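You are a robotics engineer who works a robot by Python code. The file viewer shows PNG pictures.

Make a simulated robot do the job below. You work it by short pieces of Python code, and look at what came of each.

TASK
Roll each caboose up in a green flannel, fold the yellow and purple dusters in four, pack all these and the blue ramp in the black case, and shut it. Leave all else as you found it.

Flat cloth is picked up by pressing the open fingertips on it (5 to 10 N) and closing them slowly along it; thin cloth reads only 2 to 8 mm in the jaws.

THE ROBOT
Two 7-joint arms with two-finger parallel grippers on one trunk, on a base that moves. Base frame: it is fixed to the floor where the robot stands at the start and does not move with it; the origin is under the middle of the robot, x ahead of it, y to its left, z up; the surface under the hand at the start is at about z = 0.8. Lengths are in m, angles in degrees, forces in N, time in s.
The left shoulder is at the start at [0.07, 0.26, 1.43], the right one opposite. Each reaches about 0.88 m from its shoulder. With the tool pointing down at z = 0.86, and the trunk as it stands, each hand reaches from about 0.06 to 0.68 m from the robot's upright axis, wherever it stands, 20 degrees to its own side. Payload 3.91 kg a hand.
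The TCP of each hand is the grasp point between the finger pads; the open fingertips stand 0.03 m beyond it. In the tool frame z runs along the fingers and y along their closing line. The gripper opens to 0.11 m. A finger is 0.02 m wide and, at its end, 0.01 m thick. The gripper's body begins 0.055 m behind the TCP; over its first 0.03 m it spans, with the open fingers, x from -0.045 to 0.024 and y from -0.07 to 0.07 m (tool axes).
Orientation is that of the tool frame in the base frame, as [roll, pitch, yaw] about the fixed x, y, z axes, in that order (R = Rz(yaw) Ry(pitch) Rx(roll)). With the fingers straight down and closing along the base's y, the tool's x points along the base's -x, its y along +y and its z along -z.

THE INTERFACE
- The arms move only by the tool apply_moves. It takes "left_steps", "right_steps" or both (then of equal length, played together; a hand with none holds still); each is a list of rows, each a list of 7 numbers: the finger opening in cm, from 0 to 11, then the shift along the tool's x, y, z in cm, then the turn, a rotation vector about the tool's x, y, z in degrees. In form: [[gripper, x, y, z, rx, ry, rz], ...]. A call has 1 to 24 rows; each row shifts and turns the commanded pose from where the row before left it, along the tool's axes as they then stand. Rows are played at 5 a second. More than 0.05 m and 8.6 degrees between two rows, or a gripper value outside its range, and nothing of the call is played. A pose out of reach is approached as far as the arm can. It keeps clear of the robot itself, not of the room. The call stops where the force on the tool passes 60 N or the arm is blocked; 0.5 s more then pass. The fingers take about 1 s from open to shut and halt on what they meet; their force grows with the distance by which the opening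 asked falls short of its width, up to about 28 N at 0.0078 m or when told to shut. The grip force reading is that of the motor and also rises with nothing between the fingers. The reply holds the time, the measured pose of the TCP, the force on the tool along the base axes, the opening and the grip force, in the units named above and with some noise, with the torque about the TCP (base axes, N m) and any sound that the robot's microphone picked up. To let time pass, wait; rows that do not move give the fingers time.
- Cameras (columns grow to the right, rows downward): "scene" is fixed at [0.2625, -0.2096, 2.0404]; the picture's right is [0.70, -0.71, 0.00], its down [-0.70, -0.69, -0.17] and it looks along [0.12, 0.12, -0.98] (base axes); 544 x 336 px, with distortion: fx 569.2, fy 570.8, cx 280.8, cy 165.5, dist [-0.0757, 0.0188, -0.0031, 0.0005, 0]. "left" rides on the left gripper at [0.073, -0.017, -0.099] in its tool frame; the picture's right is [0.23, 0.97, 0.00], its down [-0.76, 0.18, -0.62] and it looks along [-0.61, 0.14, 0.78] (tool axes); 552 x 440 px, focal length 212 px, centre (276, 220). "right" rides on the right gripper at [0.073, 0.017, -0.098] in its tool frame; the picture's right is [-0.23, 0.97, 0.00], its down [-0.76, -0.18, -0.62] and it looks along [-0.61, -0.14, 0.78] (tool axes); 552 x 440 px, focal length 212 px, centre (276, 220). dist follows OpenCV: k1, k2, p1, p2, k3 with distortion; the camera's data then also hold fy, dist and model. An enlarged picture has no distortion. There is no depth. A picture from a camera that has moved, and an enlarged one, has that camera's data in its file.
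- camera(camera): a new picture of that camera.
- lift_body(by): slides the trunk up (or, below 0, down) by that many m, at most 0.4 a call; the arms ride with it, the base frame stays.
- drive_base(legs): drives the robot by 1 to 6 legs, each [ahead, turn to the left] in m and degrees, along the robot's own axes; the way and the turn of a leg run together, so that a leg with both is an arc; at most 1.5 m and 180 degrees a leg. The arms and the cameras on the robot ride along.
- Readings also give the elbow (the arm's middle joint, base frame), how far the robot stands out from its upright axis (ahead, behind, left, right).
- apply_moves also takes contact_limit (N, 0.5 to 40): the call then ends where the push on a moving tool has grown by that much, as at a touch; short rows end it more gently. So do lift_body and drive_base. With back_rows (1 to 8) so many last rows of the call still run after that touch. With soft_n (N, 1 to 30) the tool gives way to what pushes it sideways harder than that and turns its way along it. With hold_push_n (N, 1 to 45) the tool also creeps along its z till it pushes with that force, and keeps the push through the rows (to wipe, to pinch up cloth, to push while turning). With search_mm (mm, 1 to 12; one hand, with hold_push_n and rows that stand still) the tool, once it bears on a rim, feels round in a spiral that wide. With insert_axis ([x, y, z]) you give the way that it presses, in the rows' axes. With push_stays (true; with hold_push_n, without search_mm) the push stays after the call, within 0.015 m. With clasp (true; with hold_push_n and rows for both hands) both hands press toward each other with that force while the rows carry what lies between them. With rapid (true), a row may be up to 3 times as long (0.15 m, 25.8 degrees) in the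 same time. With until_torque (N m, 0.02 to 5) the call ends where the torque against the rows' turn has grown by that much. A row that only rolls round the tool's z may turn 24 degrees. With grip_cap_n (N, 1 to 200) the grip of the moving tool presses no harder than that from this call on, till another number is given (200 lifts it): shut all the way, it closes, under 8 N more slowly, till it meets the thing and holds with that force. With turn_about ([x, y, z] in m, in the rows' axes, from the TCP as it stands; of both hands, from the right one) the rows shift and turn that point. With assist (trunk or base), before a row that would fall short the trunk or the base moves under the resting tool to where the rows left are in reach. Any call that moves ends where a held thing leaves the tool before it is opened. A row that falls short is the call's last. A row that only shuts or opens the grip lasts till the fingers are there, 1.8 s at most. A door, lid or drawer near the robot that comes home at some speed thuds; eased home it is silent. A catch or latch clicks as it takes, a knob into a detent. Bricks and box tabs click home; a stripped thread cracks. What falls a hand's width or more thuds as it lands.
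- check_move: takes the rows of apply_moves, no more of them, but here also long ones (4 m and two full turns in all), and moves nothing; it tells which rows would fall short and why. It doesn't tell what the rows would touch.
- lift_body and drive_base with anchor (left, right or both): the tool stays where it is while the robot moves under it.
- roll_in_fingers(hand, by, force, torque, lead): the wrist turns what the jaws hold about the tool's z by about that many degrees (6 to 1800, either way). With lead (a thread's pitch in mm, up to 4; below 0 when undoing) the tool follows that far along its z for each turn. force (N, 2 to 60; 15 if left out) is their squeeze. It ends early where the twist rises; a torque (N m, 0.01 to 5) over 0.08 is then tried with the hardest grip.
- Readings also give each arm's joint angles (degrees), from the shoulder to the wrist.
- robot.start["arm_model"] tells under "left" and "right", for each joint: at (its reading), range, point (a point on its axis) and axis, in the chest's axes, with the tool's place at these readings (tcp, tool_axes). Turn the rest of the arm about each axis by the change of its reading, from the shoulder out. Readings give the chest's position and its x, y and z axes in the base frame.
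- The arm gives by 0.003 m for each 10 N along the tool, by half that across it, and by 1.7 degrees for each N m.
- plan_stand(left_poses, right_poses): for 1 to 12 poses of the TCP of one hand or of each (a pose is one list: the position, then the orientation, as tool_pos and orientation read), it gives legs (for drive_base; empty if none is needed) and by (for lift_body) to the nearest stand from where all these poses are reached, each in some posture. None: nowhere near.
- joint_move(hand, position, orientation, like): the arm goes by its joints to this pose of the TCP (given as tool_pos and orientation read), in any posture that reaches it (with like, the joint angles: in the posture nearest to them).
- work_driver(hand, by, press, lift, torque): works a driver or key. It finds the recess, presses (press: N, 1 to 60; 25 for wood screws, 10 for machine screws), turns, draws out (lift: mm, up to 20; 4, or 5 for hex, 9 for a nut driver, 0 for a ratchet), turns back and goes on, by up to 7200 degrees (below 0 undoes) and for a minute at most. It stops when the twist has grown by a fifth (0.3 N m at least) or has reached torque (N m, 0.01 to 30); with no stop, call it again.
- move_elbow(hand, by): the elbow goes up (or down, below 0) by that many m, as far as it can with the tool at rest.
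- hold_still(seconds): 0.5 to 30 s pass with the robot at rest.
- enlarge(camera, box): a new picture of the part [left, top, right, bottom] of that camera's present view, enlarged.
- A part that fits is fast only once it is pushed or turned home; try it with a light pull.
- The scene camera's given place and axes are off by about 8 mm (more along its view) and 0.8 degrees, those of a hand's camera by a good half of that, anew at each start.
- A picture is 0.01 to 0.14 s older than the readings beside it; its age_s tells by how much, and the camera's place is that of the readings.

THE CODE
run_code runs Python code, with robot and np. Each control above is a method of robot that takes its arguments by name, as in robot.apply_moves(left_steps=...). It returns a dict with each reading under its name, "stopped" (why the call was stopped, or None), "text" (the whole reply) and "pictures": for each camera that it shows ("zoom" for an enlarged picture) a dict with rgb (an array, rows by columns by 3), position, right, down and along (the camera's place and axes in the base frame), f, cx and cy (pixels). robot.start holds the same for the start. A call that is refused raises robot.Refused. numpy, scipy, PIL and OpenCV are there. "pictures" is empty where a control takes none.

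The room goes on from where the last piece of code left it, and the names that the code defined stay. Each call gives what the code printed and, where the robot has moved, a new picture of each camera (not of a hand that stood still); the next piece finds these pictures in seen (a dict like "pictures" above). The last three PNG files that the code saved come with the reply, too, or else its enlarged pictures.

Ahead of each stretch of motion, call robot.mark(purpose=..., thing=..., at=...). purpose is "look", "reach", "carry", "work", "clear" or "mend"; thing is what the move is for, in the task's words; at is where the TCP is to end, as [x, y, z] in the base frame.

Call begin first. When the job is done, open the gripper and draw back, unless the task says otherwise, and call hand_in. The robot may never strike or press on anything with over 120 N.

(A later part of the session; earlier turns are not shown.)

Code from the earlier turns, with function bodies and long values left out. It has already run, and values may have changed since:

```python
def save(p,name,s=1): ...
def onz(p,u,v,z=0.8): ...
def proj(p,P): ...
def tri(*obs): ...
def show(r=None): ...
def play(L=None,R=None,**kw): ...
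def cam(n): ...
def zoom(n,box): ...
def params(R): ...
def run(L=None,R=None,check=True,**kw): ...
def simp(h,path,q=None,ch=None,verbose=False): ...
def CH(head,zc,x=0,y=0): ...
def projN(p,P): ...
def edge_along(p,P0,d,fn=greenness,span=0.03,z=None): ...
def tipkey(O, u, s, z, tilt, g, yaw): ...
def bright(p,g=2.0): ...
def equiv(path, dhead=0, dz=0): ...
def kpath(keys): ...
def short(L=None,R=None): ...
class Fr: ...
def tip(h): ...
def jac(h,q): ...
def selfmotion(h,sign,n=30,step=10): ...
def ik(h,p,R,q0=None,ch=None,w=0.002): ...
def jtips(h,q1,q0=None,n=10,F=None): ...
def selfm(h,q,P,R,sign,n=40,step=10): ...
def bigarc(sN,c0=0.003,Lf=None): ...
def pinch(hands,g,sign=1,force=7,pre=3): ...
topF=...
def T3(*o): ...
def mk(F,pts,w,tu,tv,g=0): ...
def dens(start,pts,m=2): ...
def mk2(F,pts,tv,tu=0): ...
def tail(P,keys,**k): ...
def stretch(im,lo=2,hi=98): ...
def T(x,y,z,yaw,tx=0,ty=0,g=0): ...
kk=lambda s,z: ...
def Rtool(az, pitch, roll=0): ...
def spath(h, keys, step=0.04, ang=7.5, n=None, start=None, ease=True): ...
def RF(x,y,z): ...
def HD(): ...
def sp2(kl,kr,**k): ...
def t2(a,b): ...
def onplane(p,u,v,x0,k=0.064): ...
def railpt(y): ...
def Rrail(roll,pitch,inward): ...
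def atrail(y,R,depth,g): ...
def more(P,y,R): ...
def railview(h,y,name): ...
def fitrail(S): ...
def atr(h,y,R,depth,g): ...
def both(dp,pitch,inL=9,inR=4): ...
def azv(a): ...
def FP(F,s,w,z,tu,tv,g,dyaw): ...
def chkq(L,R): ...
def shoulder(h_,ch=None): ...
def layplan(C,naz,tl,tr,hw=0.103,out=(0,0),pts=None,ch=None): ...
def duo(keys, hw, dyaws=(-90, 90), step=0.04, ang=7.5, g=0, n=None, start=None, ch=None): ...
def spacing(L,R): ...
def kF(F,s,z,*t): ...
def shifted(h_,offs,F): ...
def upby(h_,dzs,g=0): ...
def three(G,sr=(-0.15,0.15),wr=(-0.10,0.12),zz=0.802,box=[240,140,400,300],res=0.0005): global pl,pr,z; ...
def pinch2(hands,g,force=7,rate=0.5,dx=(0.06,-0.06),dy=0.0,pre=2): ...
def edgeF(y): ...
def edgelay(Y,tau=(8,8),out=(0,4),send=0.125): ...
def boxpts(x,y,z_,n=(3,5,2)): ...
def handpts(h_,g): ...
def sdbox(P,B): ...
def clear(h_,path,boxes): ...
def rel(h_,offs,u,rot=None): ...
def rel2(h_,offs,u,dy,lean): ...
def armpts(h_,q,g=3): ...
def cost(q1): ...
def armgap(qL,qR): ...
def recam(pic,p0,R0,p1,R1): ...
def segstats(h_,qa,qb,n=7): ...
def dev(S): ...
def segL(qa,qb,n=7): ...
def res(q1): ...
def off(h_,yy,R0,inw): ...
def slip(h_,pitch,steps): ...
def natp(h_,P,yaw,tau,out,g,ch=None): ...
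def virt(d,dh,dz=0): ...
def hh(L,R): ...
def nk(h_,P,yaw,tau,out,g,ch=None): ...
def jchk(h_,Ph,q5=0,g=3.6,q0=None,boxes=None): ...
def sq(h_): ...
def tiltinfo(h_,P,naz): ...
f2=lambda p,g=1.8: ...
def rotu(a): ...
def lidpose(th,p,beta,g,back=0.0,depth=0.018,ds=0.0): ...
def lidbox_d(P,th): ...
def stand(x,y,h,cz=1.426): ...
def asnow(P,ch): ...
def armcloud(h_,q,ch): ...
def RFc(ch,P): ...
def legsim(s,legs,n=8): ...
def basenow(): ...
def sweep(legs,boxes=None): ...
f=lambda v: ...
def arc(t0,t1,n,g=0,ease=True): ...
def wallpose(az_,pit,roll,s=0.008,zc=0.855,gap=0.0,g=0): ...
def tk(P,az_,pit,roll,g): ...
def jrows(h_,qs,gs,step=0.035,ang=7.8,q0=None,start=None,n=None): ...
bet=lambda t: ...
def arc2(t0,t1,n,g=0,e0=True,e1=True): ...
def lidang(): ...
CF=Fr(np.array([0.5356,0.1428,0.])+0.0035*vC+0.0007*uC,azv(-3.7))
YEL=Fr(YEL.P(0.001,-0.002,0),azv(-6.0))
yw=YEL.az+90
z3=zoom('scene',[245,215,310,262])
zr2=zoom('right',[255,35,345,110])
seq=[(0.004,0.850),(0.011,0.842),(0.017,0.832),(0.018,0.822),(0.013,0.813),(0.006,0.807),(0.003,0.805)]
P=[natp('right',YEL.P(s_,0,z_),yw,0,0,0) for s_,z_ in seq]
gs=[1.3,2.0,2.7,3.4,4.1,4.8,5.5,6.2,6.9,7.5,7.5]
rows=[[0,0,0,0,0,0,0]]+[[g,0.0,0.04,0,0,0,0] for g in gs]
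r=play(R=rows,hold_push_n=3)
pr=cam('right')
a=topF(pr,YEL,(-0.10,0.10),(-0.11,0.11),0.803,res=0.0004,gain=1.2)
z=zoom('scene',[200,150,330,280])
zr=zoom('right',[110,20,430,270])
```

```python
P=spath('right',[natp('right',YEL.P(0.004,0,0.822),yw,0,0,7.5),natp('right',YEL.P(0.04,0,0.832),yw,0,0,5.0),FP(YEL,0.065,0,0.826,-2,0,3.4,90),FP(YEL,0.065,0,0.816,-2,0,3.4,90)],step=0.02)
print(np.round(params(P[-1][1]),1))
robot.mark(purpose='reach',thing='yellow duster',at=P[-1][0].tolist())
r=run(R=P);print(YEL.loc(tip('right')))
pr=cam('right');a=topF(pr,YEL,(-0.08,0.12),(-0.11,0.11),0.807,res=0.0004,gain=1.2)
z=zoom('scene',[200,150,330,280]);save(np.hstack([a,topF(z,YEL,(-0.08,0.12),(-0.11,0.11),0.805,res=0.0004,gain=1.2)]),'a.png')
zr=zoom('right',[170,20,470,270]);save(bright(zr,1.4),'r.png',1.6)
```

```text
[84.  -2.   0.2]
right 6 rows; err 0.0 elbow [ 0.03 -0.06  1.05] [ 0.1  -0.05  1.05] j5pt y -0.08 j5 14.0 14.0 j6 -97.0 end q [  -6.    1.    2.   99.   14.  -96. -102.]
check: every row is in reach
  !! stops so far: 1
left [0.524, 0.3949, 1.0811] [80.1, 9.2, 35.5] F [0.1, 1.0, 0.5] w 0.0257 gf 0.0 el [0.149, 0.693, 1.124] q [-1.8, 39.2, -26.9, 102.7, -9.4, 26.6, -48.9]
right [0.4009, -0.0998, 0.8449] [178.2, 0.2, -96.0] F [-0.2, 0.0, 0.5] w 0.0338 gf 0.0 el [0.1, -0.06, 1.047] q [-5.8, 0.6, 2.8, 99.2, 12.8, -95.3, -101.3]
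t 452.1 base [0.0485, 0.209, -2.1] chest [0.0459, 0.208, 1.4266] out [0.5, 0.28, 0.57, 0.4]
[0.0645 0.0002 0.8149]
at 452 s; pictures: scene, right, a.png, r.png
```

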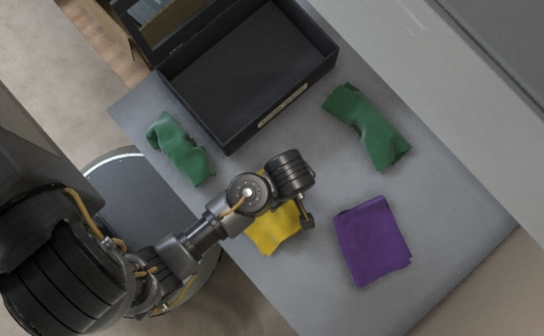

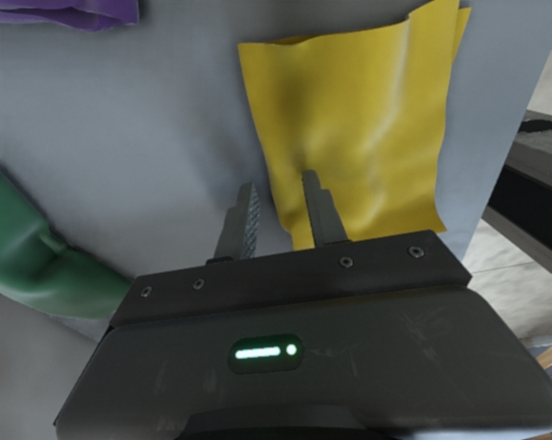

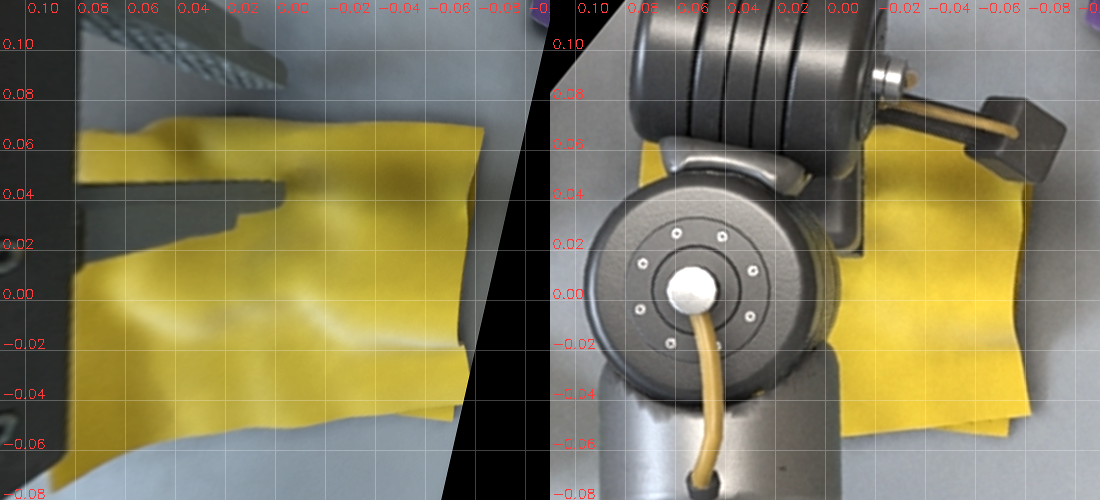

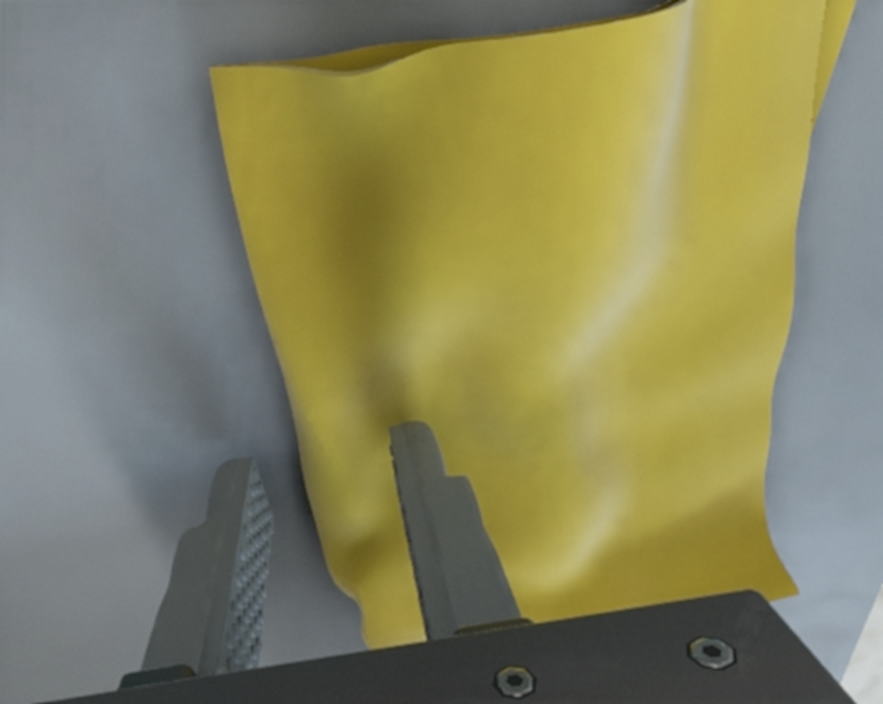

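```python
def spinepinch(g0,force=5,n=7,sign=1):
    gs=[round(g0-g0/n*i,3) for i in range(1,n)]+[0.0]
    rows=[[g0,0,0,0,0,0,0]]*3+[[g,0,sign*0.5*g0/n*0.92,0,0,0,0] for g in gs]+[[0,0,0,0,0,0,0]]
    r=play(R=rows,hold_push_n=force);show(r);return r
robot.mark(purpose='work',thing='yellow duster',at=YEL.P(0.049,0,0.833).tolist())
r=spinepinch(3.4);print(YEL.loc(tip('right')))
pr=cam('right');a=topF(pr,YEL,(-0.08,0.12),(-0.11,0.11),0.807,res=0.0004,gain=1.2)
z=zoom('scene',[200,150,330,280]);save(np.hstack([a,topF(z,YEL,(-0.08,0.12),(-0.11,0.11),0.805,res=0.0004,gain=1.2)]),'a.png')
zr=zoom('right',[200,30,460,270]);save(bright(zr,1.4),'r.png',1.7)
```

```text
!! stops so far: 1
left [0.5241, 0.3951, 1.081] [80.1, 9.2, 35.5] F [0.2, 1.1, 0.5] w 0.0257 gf 0.1 el [0.149, 0.693, 1.124] q [-1.8, 39.2, -27.0, 102.6, -9.4, 26.6, -48.9]
right [0.3858, -0.0984, 0.8355] [178.5, 0.2, -96.1] F [1.3, 0.2, 5.2] w 0.0019 gf 28.1 el [0.085, -0.056, 1.048] q [-8.1, 0.0, 3.3, 99.7, 12.6, -93.1, -101.6]
t 454.5 base [0.0486, 0.209, -2.1] chest [0.0459, 0.2083, 1.4267] out [0.5, 0.28, 0.57, 0.4]
[0.0495 0.     0.8055]
at 455 s; pictures: scene, right, a.png, r.png
```

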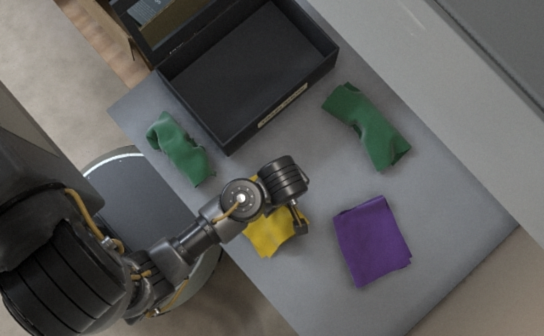

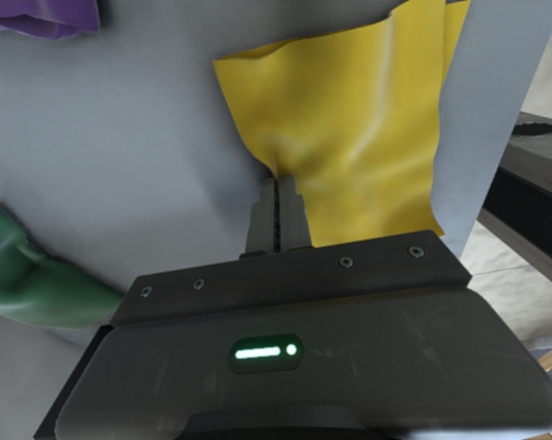

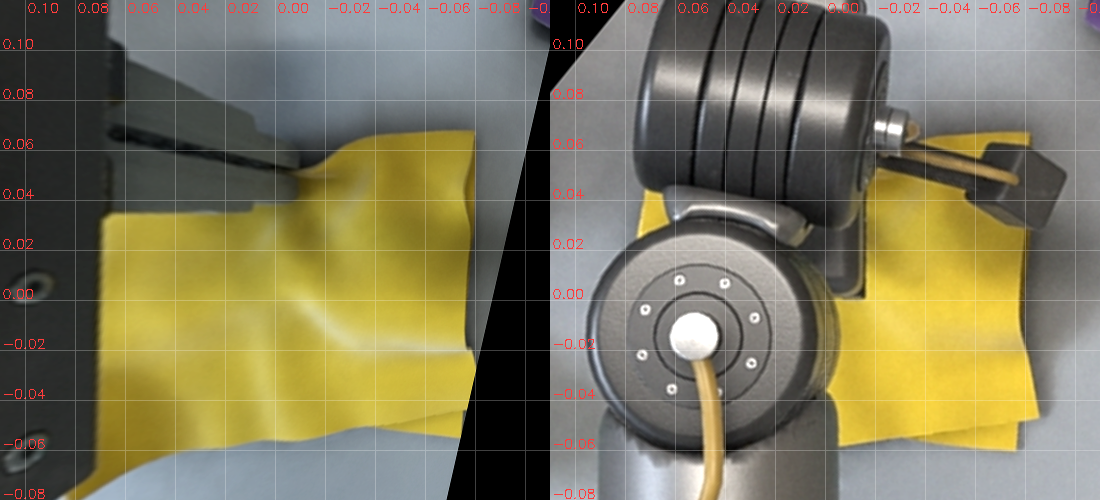

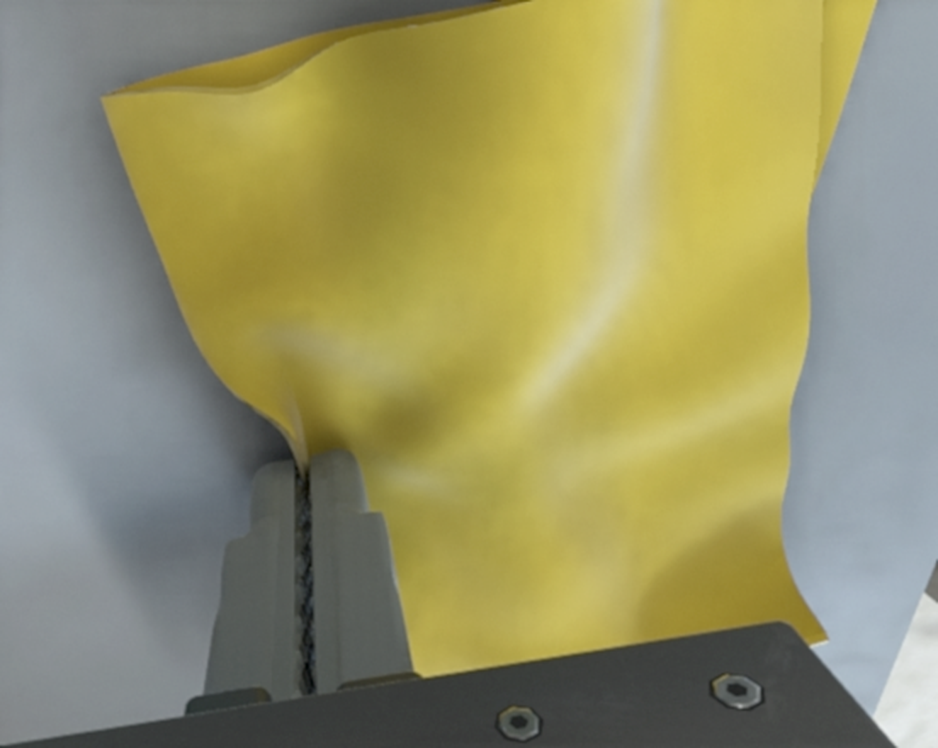

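```python
seq=[(0.0495,0.809),(0.048,0.818),(0.043,0.831),(0.038,0.843)]
P=[FP(YEL,s_,0,z_,-1.5,0,0,90) for s_,z_ in seq]
robot.mark(purpose='carry',thing='yellow duster',at=CF.P(-0.075,0,0.84).tolist())
r=run(R=P)
pr=cam('right');zr=zoom('right',[200,20,460,270]);save(bright(zr,1.4),'r.png',1.7)
z=zoom('scene',[220,165,330,275]);save(bright(z,1.2),'s.png',1.5)
zr2=zoom('right',[245,135,315,200]);save(bright(zr2,1.5),'r2.png',1.3)
```

```text
right 4 rows; err 0.0 elbow [ 0.07 -0.07  1.05] [ 0.08 -0.06  1.05] j5pt y -0.08 j5 13.0 13.0 j6 -100.0 end q [ -10.    2.    1.  108.   13. -100.  -99.]
check: every row is in reach
  !! stops so far: 1
left [0.5245, 0.3947, 1.0809] [80.2, 9.2, 35.5] F [0.2, 1.2, 0.7] w 0.0257 gf 0.0 el [0.15, 0.693, 1.124] q [-1.8, 39.2, -26.9, 102.7, -9.4, 26.6, -48.9]
right [0.3738, -0.0968, 0.8713] [178.2, -0.1, -95.8] F [0.1, 0.0, 0.5] w 0.0019 gf 28.2 el [0.072, -0.067, 1.049] q [-10.1, 1.9, 1.2, 108.0, 12.3, -100.0, -99.1]
t 455.9 base [0.0485, 0.209, -2.1] chest [0.0465, 0.2078, 1.4266] out [0.5, 0.28, 0.57, 0.39]
at 456 s; pictures: scene, right, r.png, s.png, r2.png
```

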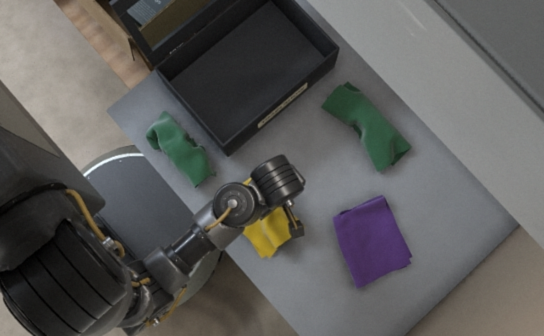

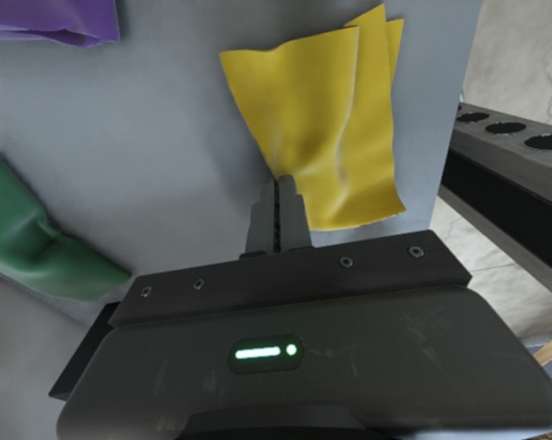

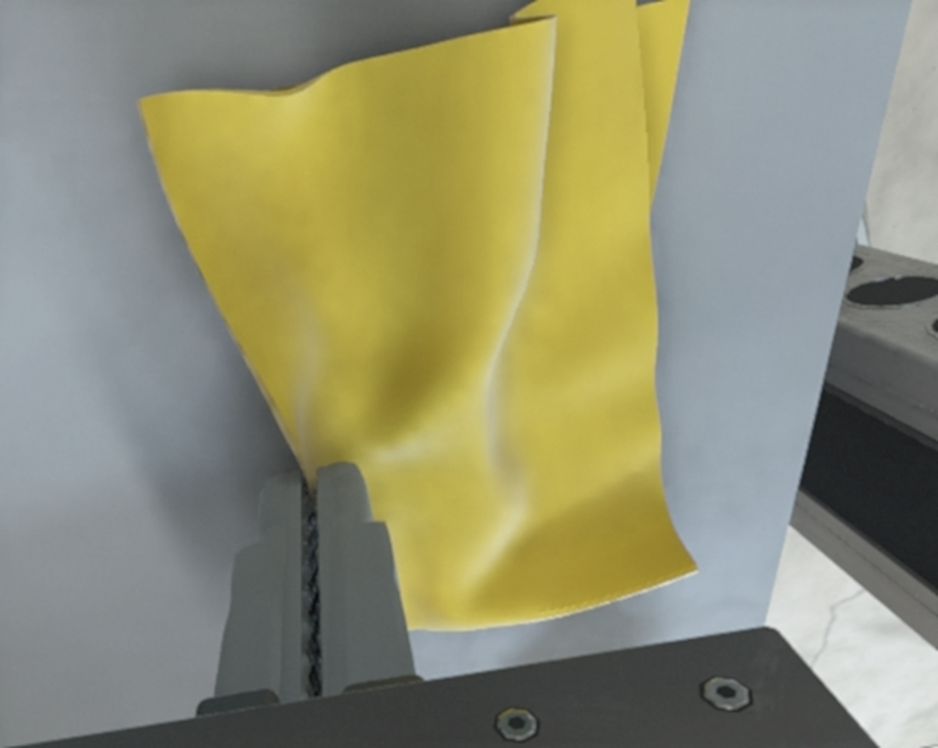

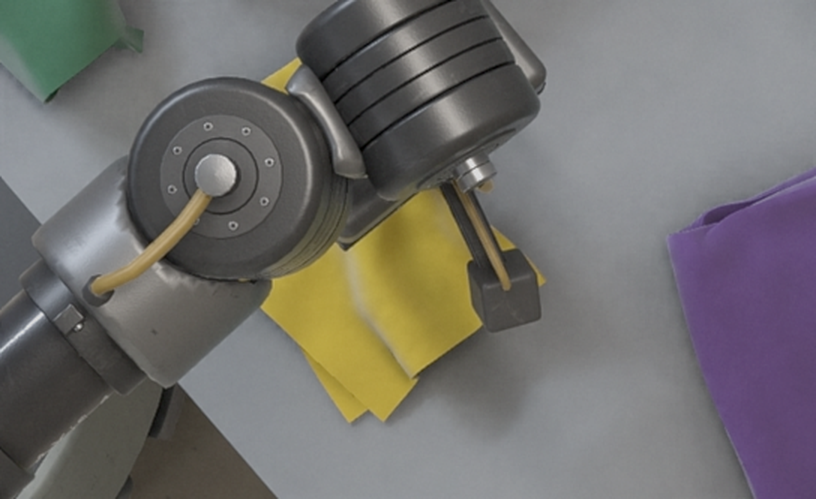

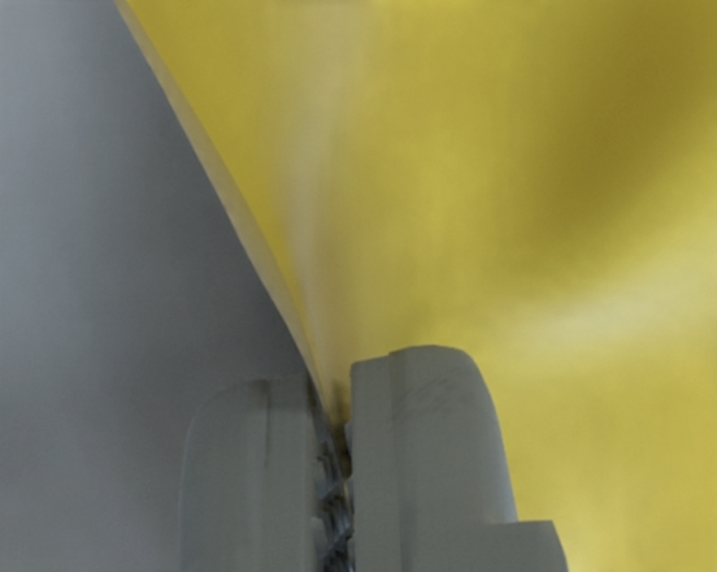

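```python
P=spath('right',[natp('right',YEL.P(0.028,0,0.885),yw,4,0,0),natp('right',YEL.P(0.012,0.004,0.935),yw,12,0,0),natp('right',np.array([0.338,-0.07,0.975]),86,18,0,0)],step=0.022)
r=run(R=P)
pr=cam('right');zr=zoom('right',[170,40,430,270]);save(bright(zr,1.4),'r.png',1.7)
z=zoom('scene',[205,150,315,260]);save(bright(z,1.2),'s.png',1.5)
```

```text
right 8 rows; err 0.0 elbow [-0.02 -0.08  1.05] [ 0.06 -0.07  1.07] j5pt y -0.08 j5 5.0 12.0 j6 -101.0 end q [-24.   5.  -4. 142.   5. -99. -87.]
check: every row is in reach
  !! stops so far: 1
left [0.5245, 0.3947, 1.0809] [80.1, 9.2, 35.5] F [0.5, 0.9, 0.5] w 0.0257 gf 0.0 el [0.15, 0.693, 1.124] q [-1.8, 39.1, -27.0, 102.6, -9.4, 26.7, -48.9]
right [0.3292, -0.0692, 1.0037] [-162.3, 0.3, -93.8] F [-0.1, 0.0, 0.4] w 0.0019 gf 27.6 el [-0.016, -0.091, 1.07] q [-23.7, 6.5, -5.0, 141.6, 7.8, -99.8, -87.6]
t 458.0 base [0.0485, 0.209, -2.1] chest [0.0464, 0.2079, 1.4271] out [0.5, 0.28, 0.57, 0.37]
at 459 s; pictures: scene, right, r.png, s.png
```

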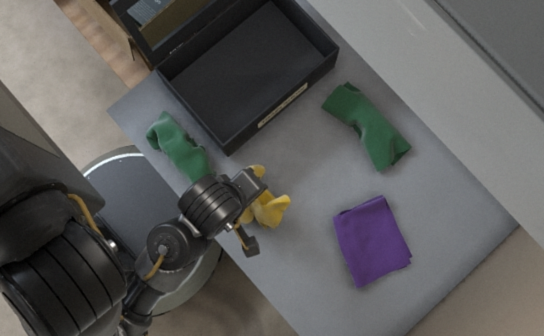

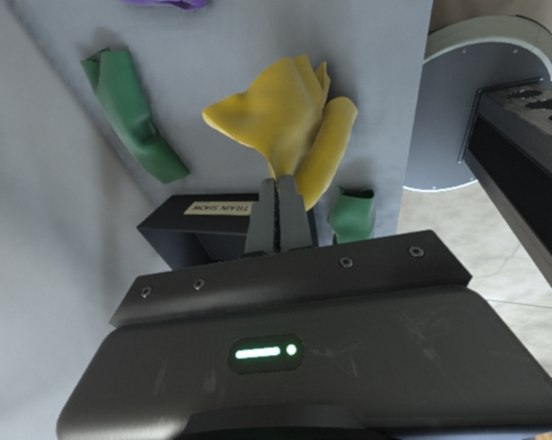

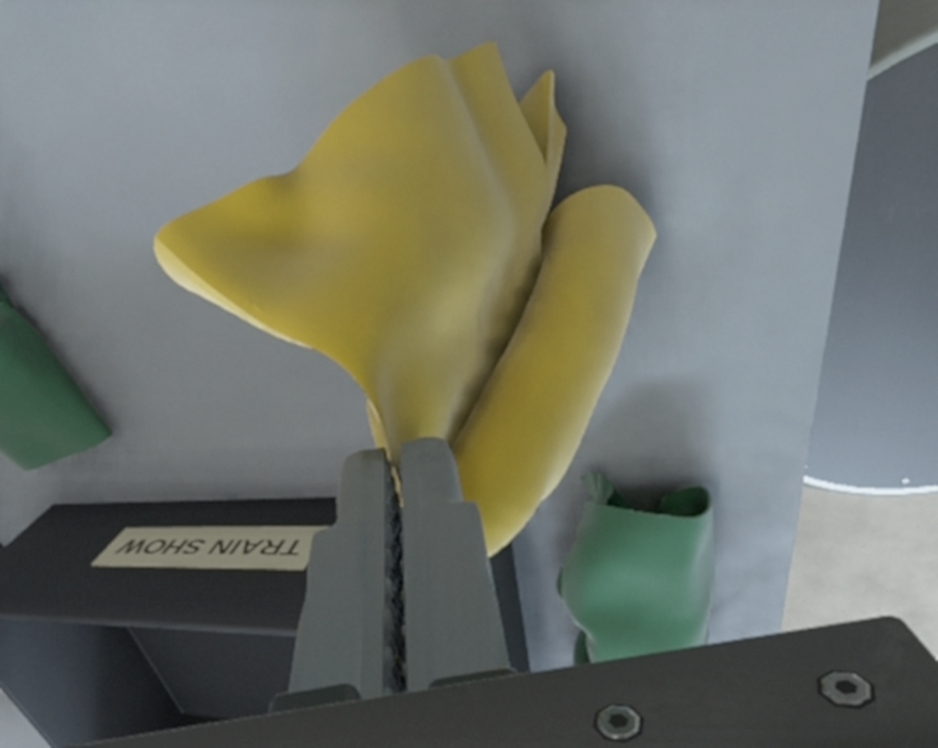

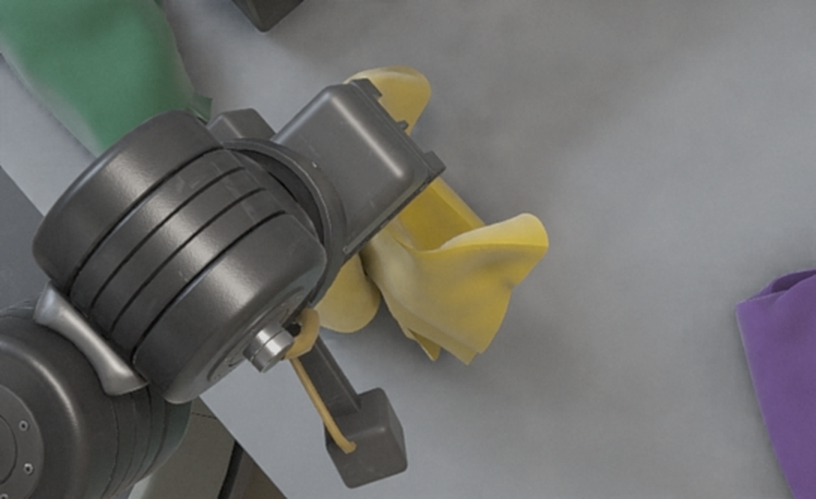

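```python
t=tip('right');print(t)
for nm,a,b in(('right wing',(155,243),(547,238)),('corner1',(494,43),(470,364)),('corner2',(553,70),(435,361)),('left bottom',(610,187),(350,332)),('notch',(292,172),(515,285))):
    X=tri((zr,a[0]/1.7,a[1]/1.7),(z,b[0]/1.5,b[1]/1.5));print(nm,(X[0]-t).round(3),X[1])
print([ (onz(z,405/1.5,70/1.5,zz)-t).round(3) for zz in(0.91,0.93,0.95)])
pl=cam('left');print(proj(pl,t))
```

```text
[ 0.3383 -0.0697  0.9751]
right wing [ 0.041 -0.061 -0.007] [0.0029, 0.0029]
corner1 [-0.013 -0.07  -0.113] [0.0022, 0.0022]
corner2 [-0.022 -0.057 -0.146] [0.0013, 0.0013]
left bottom [-0.04  -0.024 -0.114] [0.0014, 0.0014]
notch [ 0.02  -0.063 -0.036] [0.0031, 0.0031]
[array([ 0.056,  0.037, -0.065]), array([ 0.054,  0.034, -0.045]), array([ 0.052,  0.031, -0.025])]
[155.3878 265.3462]
at 460 s; pictures: none, as the robot has not moved
```

```python
def wallboxes():
    az=CF.az
    return {'near':(CF.P(-0.157,0,0.853),az,np.array([0.0025,0.111,0.054])),'far':(CF.P(0.156,0,0.853),az,np.array([0.0025,0.111,0.054])),
            'front':(CF.P(0,-0.108,0.853),az,np.array([0.159,0.0025,0.054])),'back':(CF.P(0,0.109,0.853),az,np.array([0.159,0.0025,0.054])),
            'lid':(CF.P(0,0.135,1.02),az,np.array([0.161,0.022,0.115]))}
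WB=wallboxes()
def dense(h_,g):
    P=handpts(h_,g);return np.vstack([P,boxpts((-0.045,0.024),(-0.07,0.07),(-0.085,-0.055),(8,29,7))])
def clear2(h_,path,boxes):
    out={}
    for nm,B in boxes.items():
        d=[sdbox(a+dense(h_,g)@R_.T,B).min() for a,R_,g in path];out[nm]=(round(float(min(d)),3),int(np.argmin(d))+1)
    out['minz']=round(float(min((a+handpts(h_,g)@R_.T)[:,2].min() for a,R_,g in path)),4);print(h_,out);return out
def cp(s,w,z_,tu,g=0,tv=0,dyaw=90):return FP(CF,s,w,z_,tu,tv,g,dyaw)
K1=[natp('right',np.array([0.338,-0.02,1.0]),86,20,0,0),natp('right',np.array([0.34,0.09,1.008]),86,20,0,0),natp('right',CF.P(-0.19,0.008,1.0),86,19,0,0)]
K2=[natp('right',CF.P(-0.145,0.01,0.98),86,15,0,0),natp('right',CF.P(-0.095,0.01,0.945),86,9,0,0),natp('right',CF.P(-0.045,0.01,0.895),86,2,0,0),cp(-0.018,0.01,0.86,0)]
P1=spath('right',K1,step=0.03);P2=spath('right',K2,step=0.018,start=P1[-1])
simp('right',P1+P2);clear2('right',P1+P2,WB);print(chkq(None,P1+P2))
```

```text
right 25 rows; err 0.0083 elbow [-0.01 -0.09  1.05] [0.24 0.02 1.08] j5pt y -0.06 j5 -11.0 6.0 j6 -108.0 end q [ 17.  -9. -25.  77.  -9. -96. -52.]
right {'near': (0.06, 16), 'far': (0.108, 25), 'front': (0.072, 25), 'back': (0.064, 25), 'lid': (0.053, 25), 'minz': 0.86}
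right hand would fall short: row 2 (row 2: joint 4 at its end (1 is at the shoulder); short by 0.015 m and 1.0 degrees; another posture of the arm reaches the last pose; with assist the robot looks for a place from which the rows are in reach)
at 460 s; pictures: scene
```

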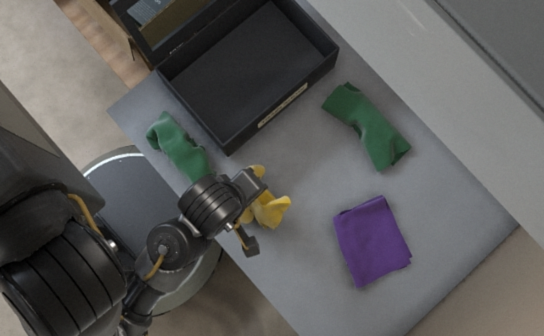

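```python
K1=[natp('right',np.array([0.342,-0.01,0.978]),86,18,0,0),natp('right',np.array([0.344,0.095,1.002]),86,19,0,0),natp('right',CF.P(-0.187,0.008,0.998),86,18,0,0)]
P1=spath('right',K1,step=0.03);P2=spath('right',K2,step=0.018,start=P1[-1])
robot.mark(purpose='carry',thing='yellow duster',at=CF.P(-0.01,0.01,0.842).tolist())
r=run(R=P1+P2)
pr=cam('right');zr=zoom('right',[200,40,500,280]);save(bright(zr,1.6),'r.png',1.7)
z=zoom('scene',[150,30,300,165]);save(bright(z,1.5),'s.png',1.5)
```

```text
right 25 rows; err 0.0 elbow [-0.01 -0.09  1.05] [0.24 0.02 1.08] j5pt y -0.06 j5 -20.0 5.0 j6 -109.0 end q [ 17.  -9. -24.  77. -13. -96. -49.]
check: right hand would fall short: row 23, 24 (row 23: the arm would meet the robot's body; short by 0.008 m and 0.0 degrees; another posture of the arm reaches the last pose; with assist the robot looks for a place from which the rows are in reach)
Traceback (most recent call last):
  File "code262", line 4, in <module>
    r=run(R=P1+P2)
  File "code17", line 61, in run
    if not ok:raise RuntimeError('not moved')
              ^^^^^^^^^^^^^^^^^^^^^^^^^^^^^^^
RuntimeError: not moved
at 460 s; pictures: scene
```

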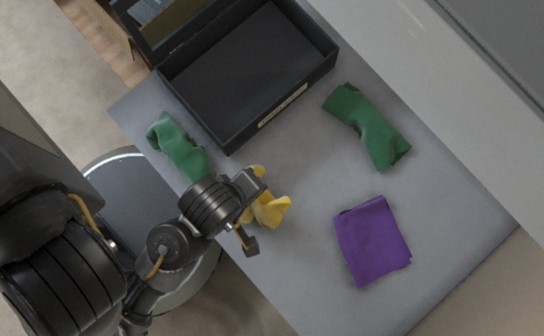

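```python
for o_,w_ in((3,0.005),(5,0.005),(-4,0.005),(3,0.0),(0,-0.003)):
    K1=[natp('right',np.array([0.342,-0.01,0.978]),86,18,0,0),natp('right',np.array([0.344,0.095,1.002]),86,19,o_/2,0),natp('right',CF.P(-0.187,w_,0.998),86,18,o_,0)]
    K2=[natp('right',CF.P(-0.145,w_,0.98),86,15,o_,0),natp('right',CF.P(-0.095,w_,0.945),86,9,o_,0),natp('right',CF.P(-0.045,w_,0.895),86,3,o_,0),natp('right',CF.P(-0.018,w_,0.86),86,1,o_,0)]
    P1=spath('right',K1,step=0.03);P2=spath('right',K2,step=0.018,start=P1[-1]);P3=spath('right',[natp('right',CF.P(-0.005,w_,0.812),86,0,o_,0)],step=0.018,start=P2[-1])
    print(o_,w_);simp('right',P1+P2+P3);print(chkq(None,P1+P2+P3)[:200])
```

```text
3 0.005
right 29 rows; err 0.0 elbow [-0.01 -0.09  1.05] [0.27 0.01 1.09] j5pt y -0.06 j5 -26.0 5.0 j6 -109.0 end q [ 21.  -7. -29.  64. -19. -85. -39.]
every row is in reach
5 0.005
right 29 rows; err 0.0 elbow [-0.01 -0.09  1.05] [0.28 0.   1.09] j5pt y -0.06 j5 -30.0 5.0 j6 -110.0 end q [ 22.  -6. -32.  63. -23. -85. -33.]
right hand would fall short: row 8, 9, 10, 11, 12, 13, 14, 15, 16, 17 (row 8: the arm would meet the robot's body; short by 0.015 m and 0.0 degrees; another posture of the arm reaches the last pose; w
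-4 0.005
right 29 rows; err 0.0 elbow [-0.01 -0.09  1.05] [0.25 0.02 1.09] j5pt y -0.06 j5 -10.0 6.0 j6 -109.0 end q [ 18. -11. -20.  65.  -2. -86. -64.]
right hand would fall short: row 19, 20, 21, 22, 23, 24 (row 19: the arm would meet the robot's body; short by 0.008 m and 0.0 degrees; another posture of the arm reaches the last pose; with assist th
3 0.0
right 28 rows; err 0.0 elbow [-0.01 -0.09  1.05] [0.27 0.01 1.09] j5pt y -0.06 j5 -25.0 5.0 j6 -109.0 end q [ 21.  -7. -29.  64. -19. -86. -39.]
every row is in reach
0 -0.003
right 28 rows; err 0.0 elbow [-0.01 -0.09  1.05] [0.26 0.01 1.08] j5pt y -0.06 j5 -19.0 5.0 j6 -109.0 end q [ 19.  -8. -24.  66. -12. -86. -50.]
every row is in reach
at 460 s; pictures: scene
```

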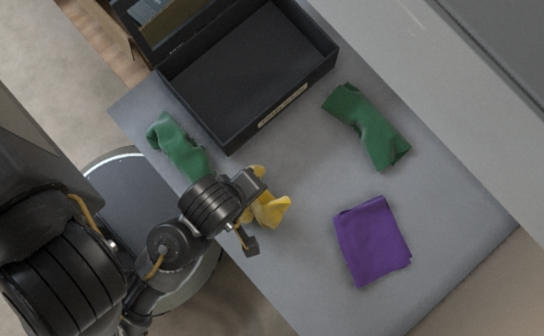

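```python
o_,w_=2,0.0
K1=[natp('right',np.array([0.342,-0.01,0.978]),86,18,0,0),natp('right',np.array([0.344,0.09,1.002]),86,19,0,0),natp('right',CF.P(-0.187,w_,0.998),86,18,0,0)]
K2=[natp('right',CF.P(-0.145,w_,0.98),86,15,0.5,0),natp('right',CF.P(-0.095,w_,0.945),86,9,1,0),natp('right',CF.P(-0.045,w_,0.895),86,3,o_,0),natp('right',CF.P(-0.018,w_,0.86),86,1,o_,0)]
P1=spath('right',K1,step=0.03);P2=spath('right',K2,step=0.018,start=P1[-1])
robot.mark(purpose='carry',thing='yellow duster',at=CF.P(-0.01,0.0,0.842).tolist())
r=run(R=P1+P2)
pr=cam('right');zr=zoom('right',[200,40,500,280]);save(bright(zr,1.6),'r.png',1.7)
z=zoom('scene',[150,30,300,165]);save(bright(z,1.5),'s.png',1.5)
```

```text
right 24 rows; err 0.0 elbow [-0.01 -0.09  1.05] [0.24 0.01 1.08] j5pt y -0.06 j5 -19.0 5.0 j6 -109.0 end q [ 16.  -7. -26.  79. -16. -96. -45.]
check: every row is in reach
  !! stops so far: 1
left [0.5243, 0.3948, 1.081] [80.2, 9.2, 35.5] F [0.0, 0.8, 0.6] w 0.0257 gf 0.1 el [0.149, 0.693, 1.124] q [-1.8, 39.2, -26.9, 102.7, -9.4, 26.6, -48.9]
right [0.5182, 0.1462, 0.8894] [-177.6, -1.4, -94.4] F [0.0, 0.3, 0.7] w 0.0019 gf 28.1 el [0.241, 0.002, 1.076] q [16.3, -7.2, -25.4, 78.8, -18.6, -95.4, -42.7]
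t 465.4 base [0.0485, 0.209, -2.1] chest [0.0462, 0.2079, 1.4265] out [0.53, 0.28, 0.57, 0.32]
at 466 s; pictures: scene, right, r.png, s.png
```

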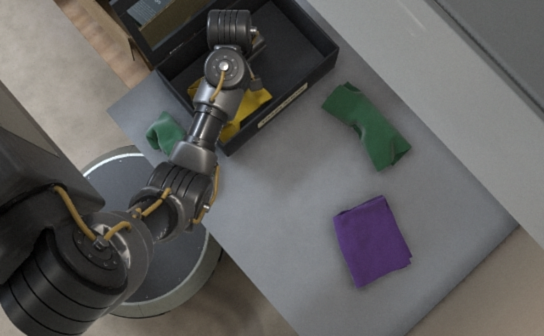

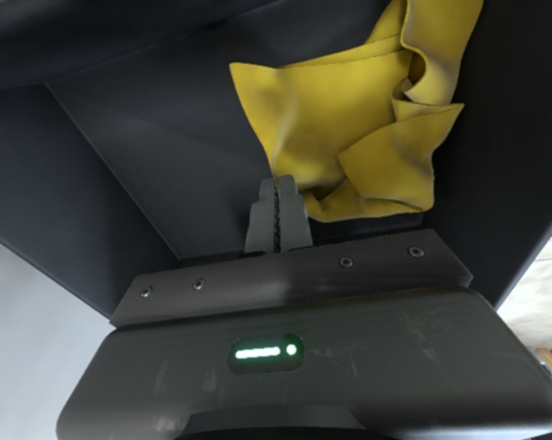

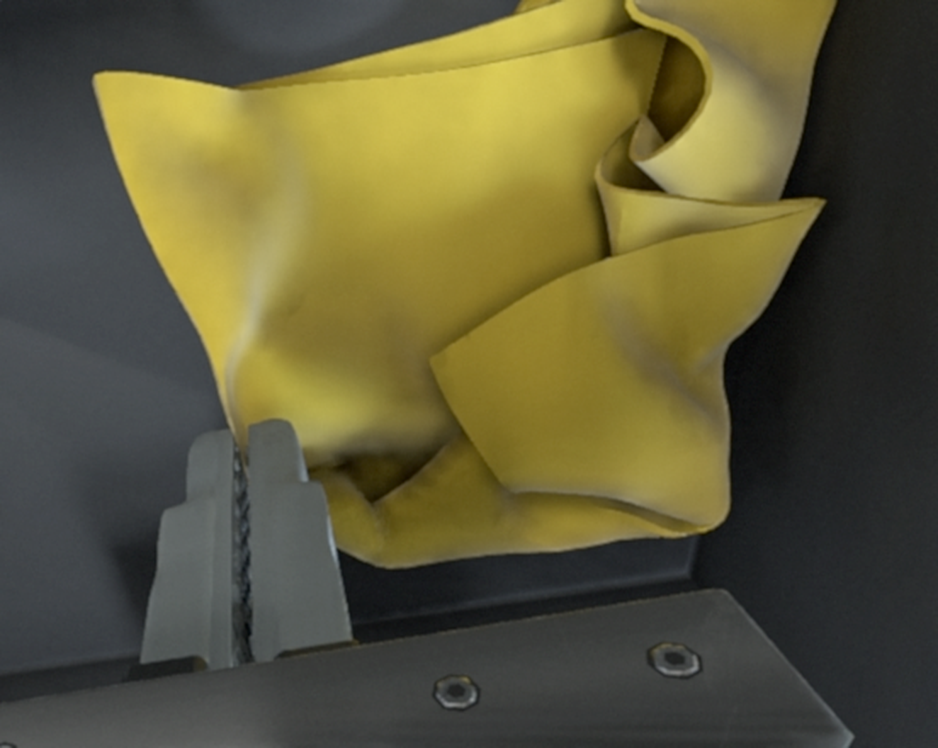

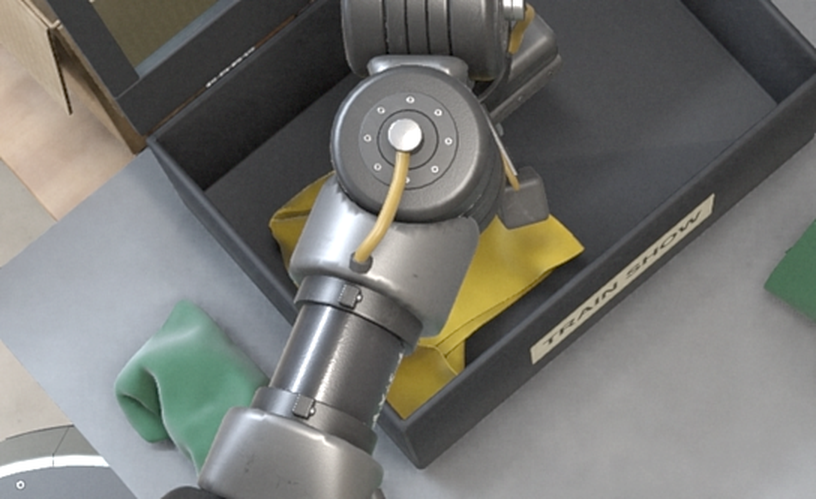

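```python
zr=zoom('right',[310,0,500,150]);save(bright(zr,1.6),'r.png',1.7)
zr2=zoom('right',[280,90,480,240]);save(bright(zr2,1.7),'r2.png',1.7)
z=zoom('scene',[175,65,285,160]);save(np.hstack([topF(pr,CF,(-0.17,0.04),(-0.12,0.12),0.815,res=0.0004,gain=1.6),topF(z,CF,(-0.17,0.04),(-0.12,0.12),0.815,res=0.0004,gain=1.5)]),'a.png')
```

```text
at 466 s; pictures: r.png, r2.png, a.png
```

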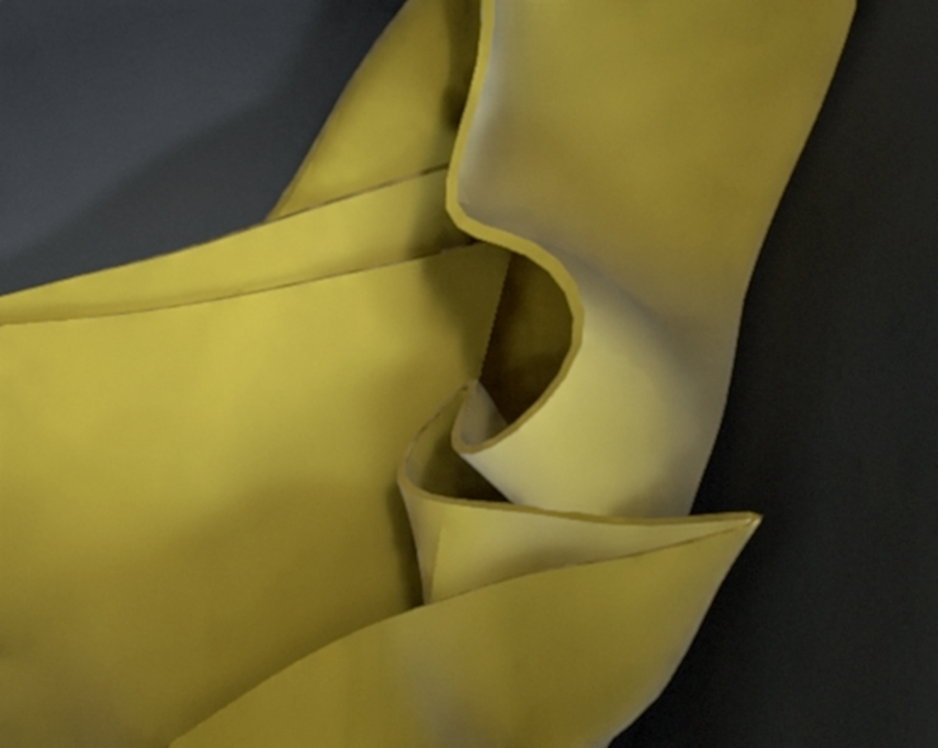

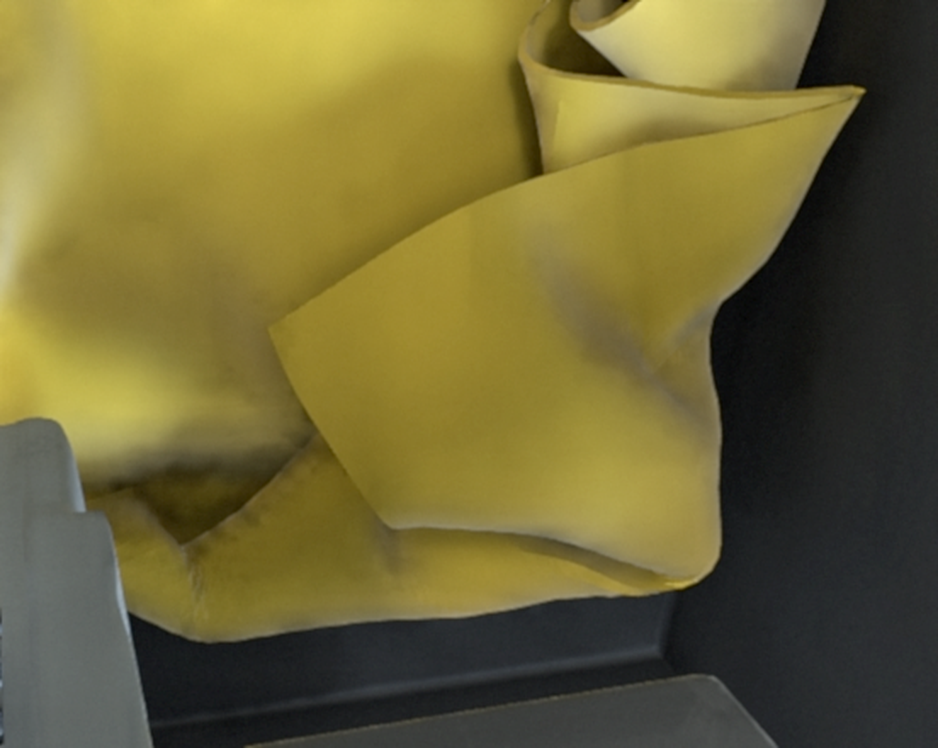

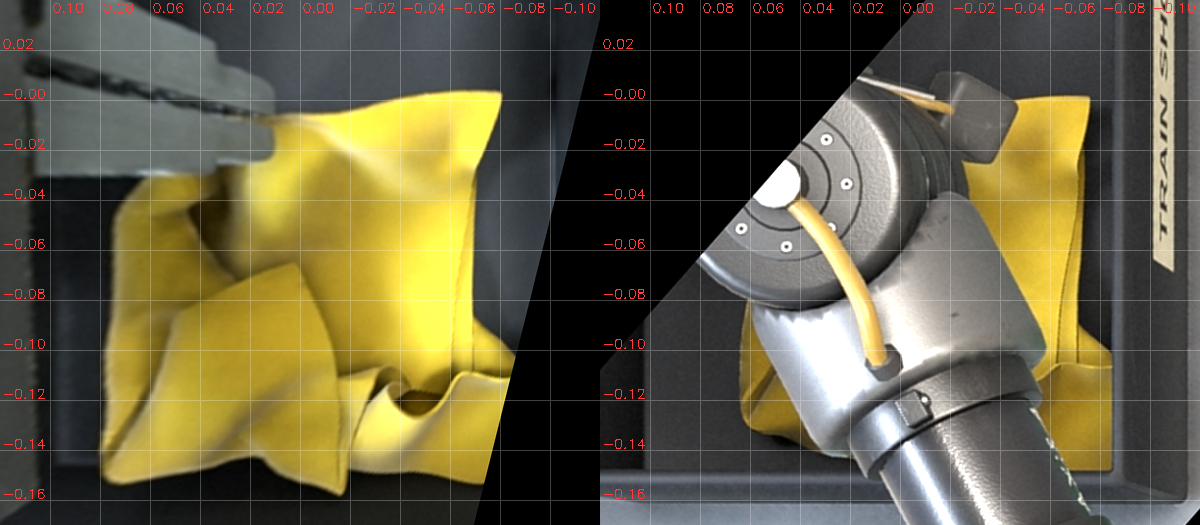

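```python
K=[natp('right',np.array([0.505,0.138,0.93]),86,8,1,0),natp('right',np.array([0.495,0.11,1.02]),86,24,0,0),natp('right',np.array([0.505,0.03,1.10]),86,38,0,0),natp('right',np.array([0.52,-0.09,1.125]),86,42,0,0)]
P=spath('right',K,step=0.032);simp('right',P);clear2('right',P,WB);t=chkq(None,P);print(t)
if t.startswith('every'):
    robot.mark(purpose='mend',thing='yellow duster',at=P[-1][0].tolist())
    r=run(R=P)
    pr=cam('right');zr=zoom('right',[200,20,500,280]);save(bright(zr,1.4),'r.png',1.7)
    z=zoom('scene',[230,70,400,240]);save(bright(z,1.3),'s.png',1.7)
```

```text
right 15 rows; err 0.0 elbow [ 0.16 -0.06  1.05] [0.23 0.01 1.07] j5pt y -0.07 j5 -20.0 1.0 j6 -106.0 end q [   5.    1.    3.  140.    1. -103.  -90.]
right {'near': (0.076, 1), 'far': (0.122, 1), 'front': (0.082, 1), 'back': (0.079, 1), 'lid': (0.064, 1), 'minz': 0.874}
every row is in reach
right 15 rows; err 0.0 elbow [ 0.16 -0.06  1.05] [0.23 0.01 1.07] j5pt y -0.07 j5 -20.0 1.0 j6 -106.0 end q [   5.    1.    3.  140.    1. -103.  -90.]
check: every row is in reach
  !! stops so far: 1
left [0.5243, 0.3946, 1.081] [80.2, 9.2, 35.5] F [0.0, 0.9, 0.3] w 0.0257 gf 0.1 el [0.15, 0.693, 1.124] q [-1.8, 39.1, -27.0, 102.6, -9.4, 26.7, -48.9]
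right [0.503, -0.0873, 1.1475] [-138.3, -0.7, -94.4] F [0.2, 0.1, 0.2] w 0.0019 gf 27.8 el [0.175, -0.063, 1.053] q [5.5, 0.8, 2.6, 139.6, -0.6, -103.4, -89.5]
t 469.1 base [0.0485, 0.209, -2.1] chest [0.0462, 0.2078, 1.4269] out [0.5, 0.28, 0.57, 0.38]
at 470 s; pictures: scene, right, r.png, s.png
```

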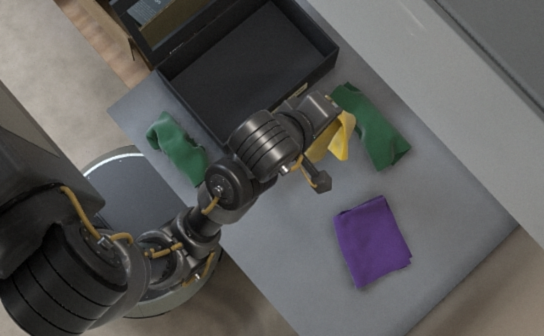

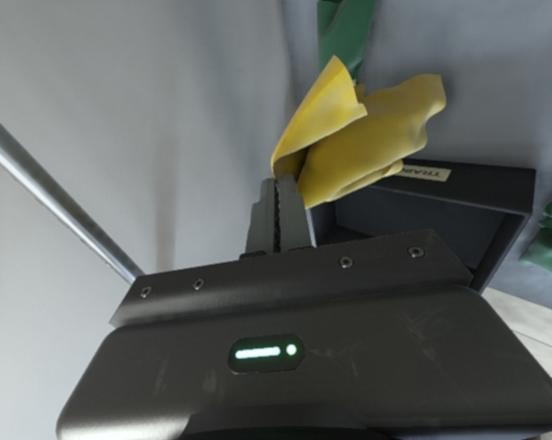

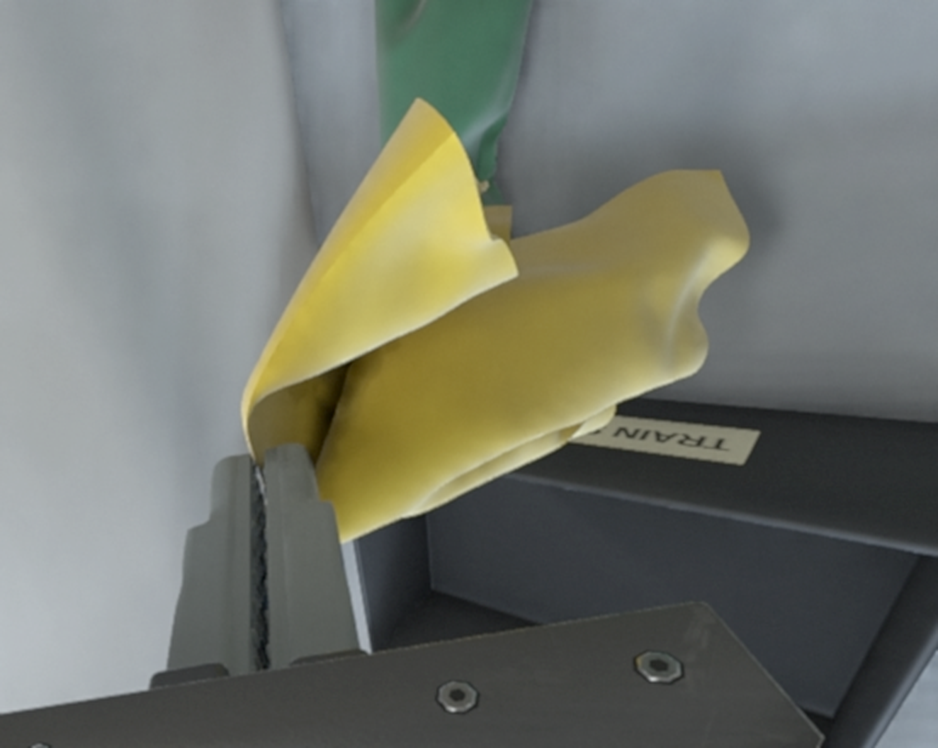

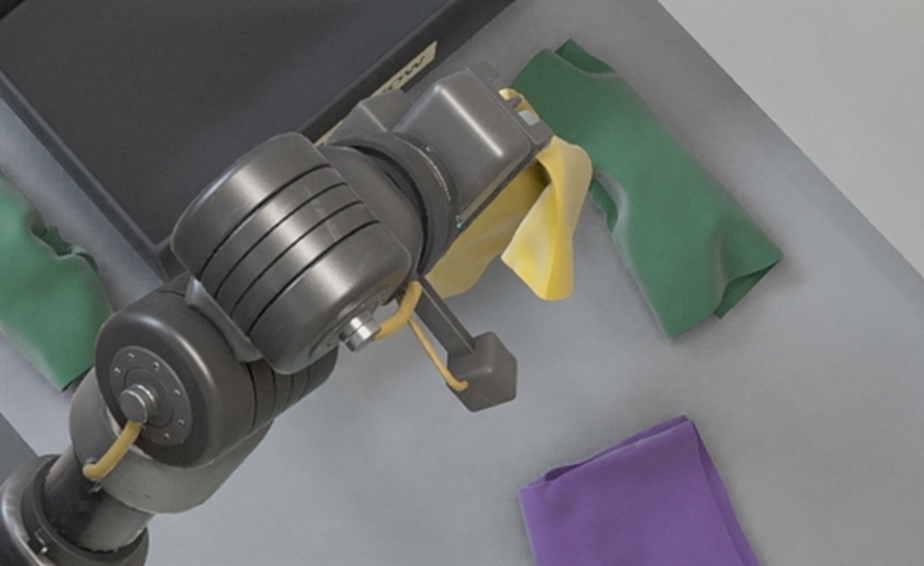

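```python
pl=cam('left');t=tip('right');print([np.round(proj(pl,t-[0,0,d])) for d in(0,0.15,0.28)])
zl=zoom('left',[120,130,300,290]);save(bright(zl,1.5),'l.png',1.6)
zr2=zoom('right',[330,50,470,200]);save(bright(zr2,1.5),'r.png',1.6)
```

```text
[array([230., 205.]), array([171., 192.]), array([110., 179.])]
at 475 s; pictures: l.png, r.png
```

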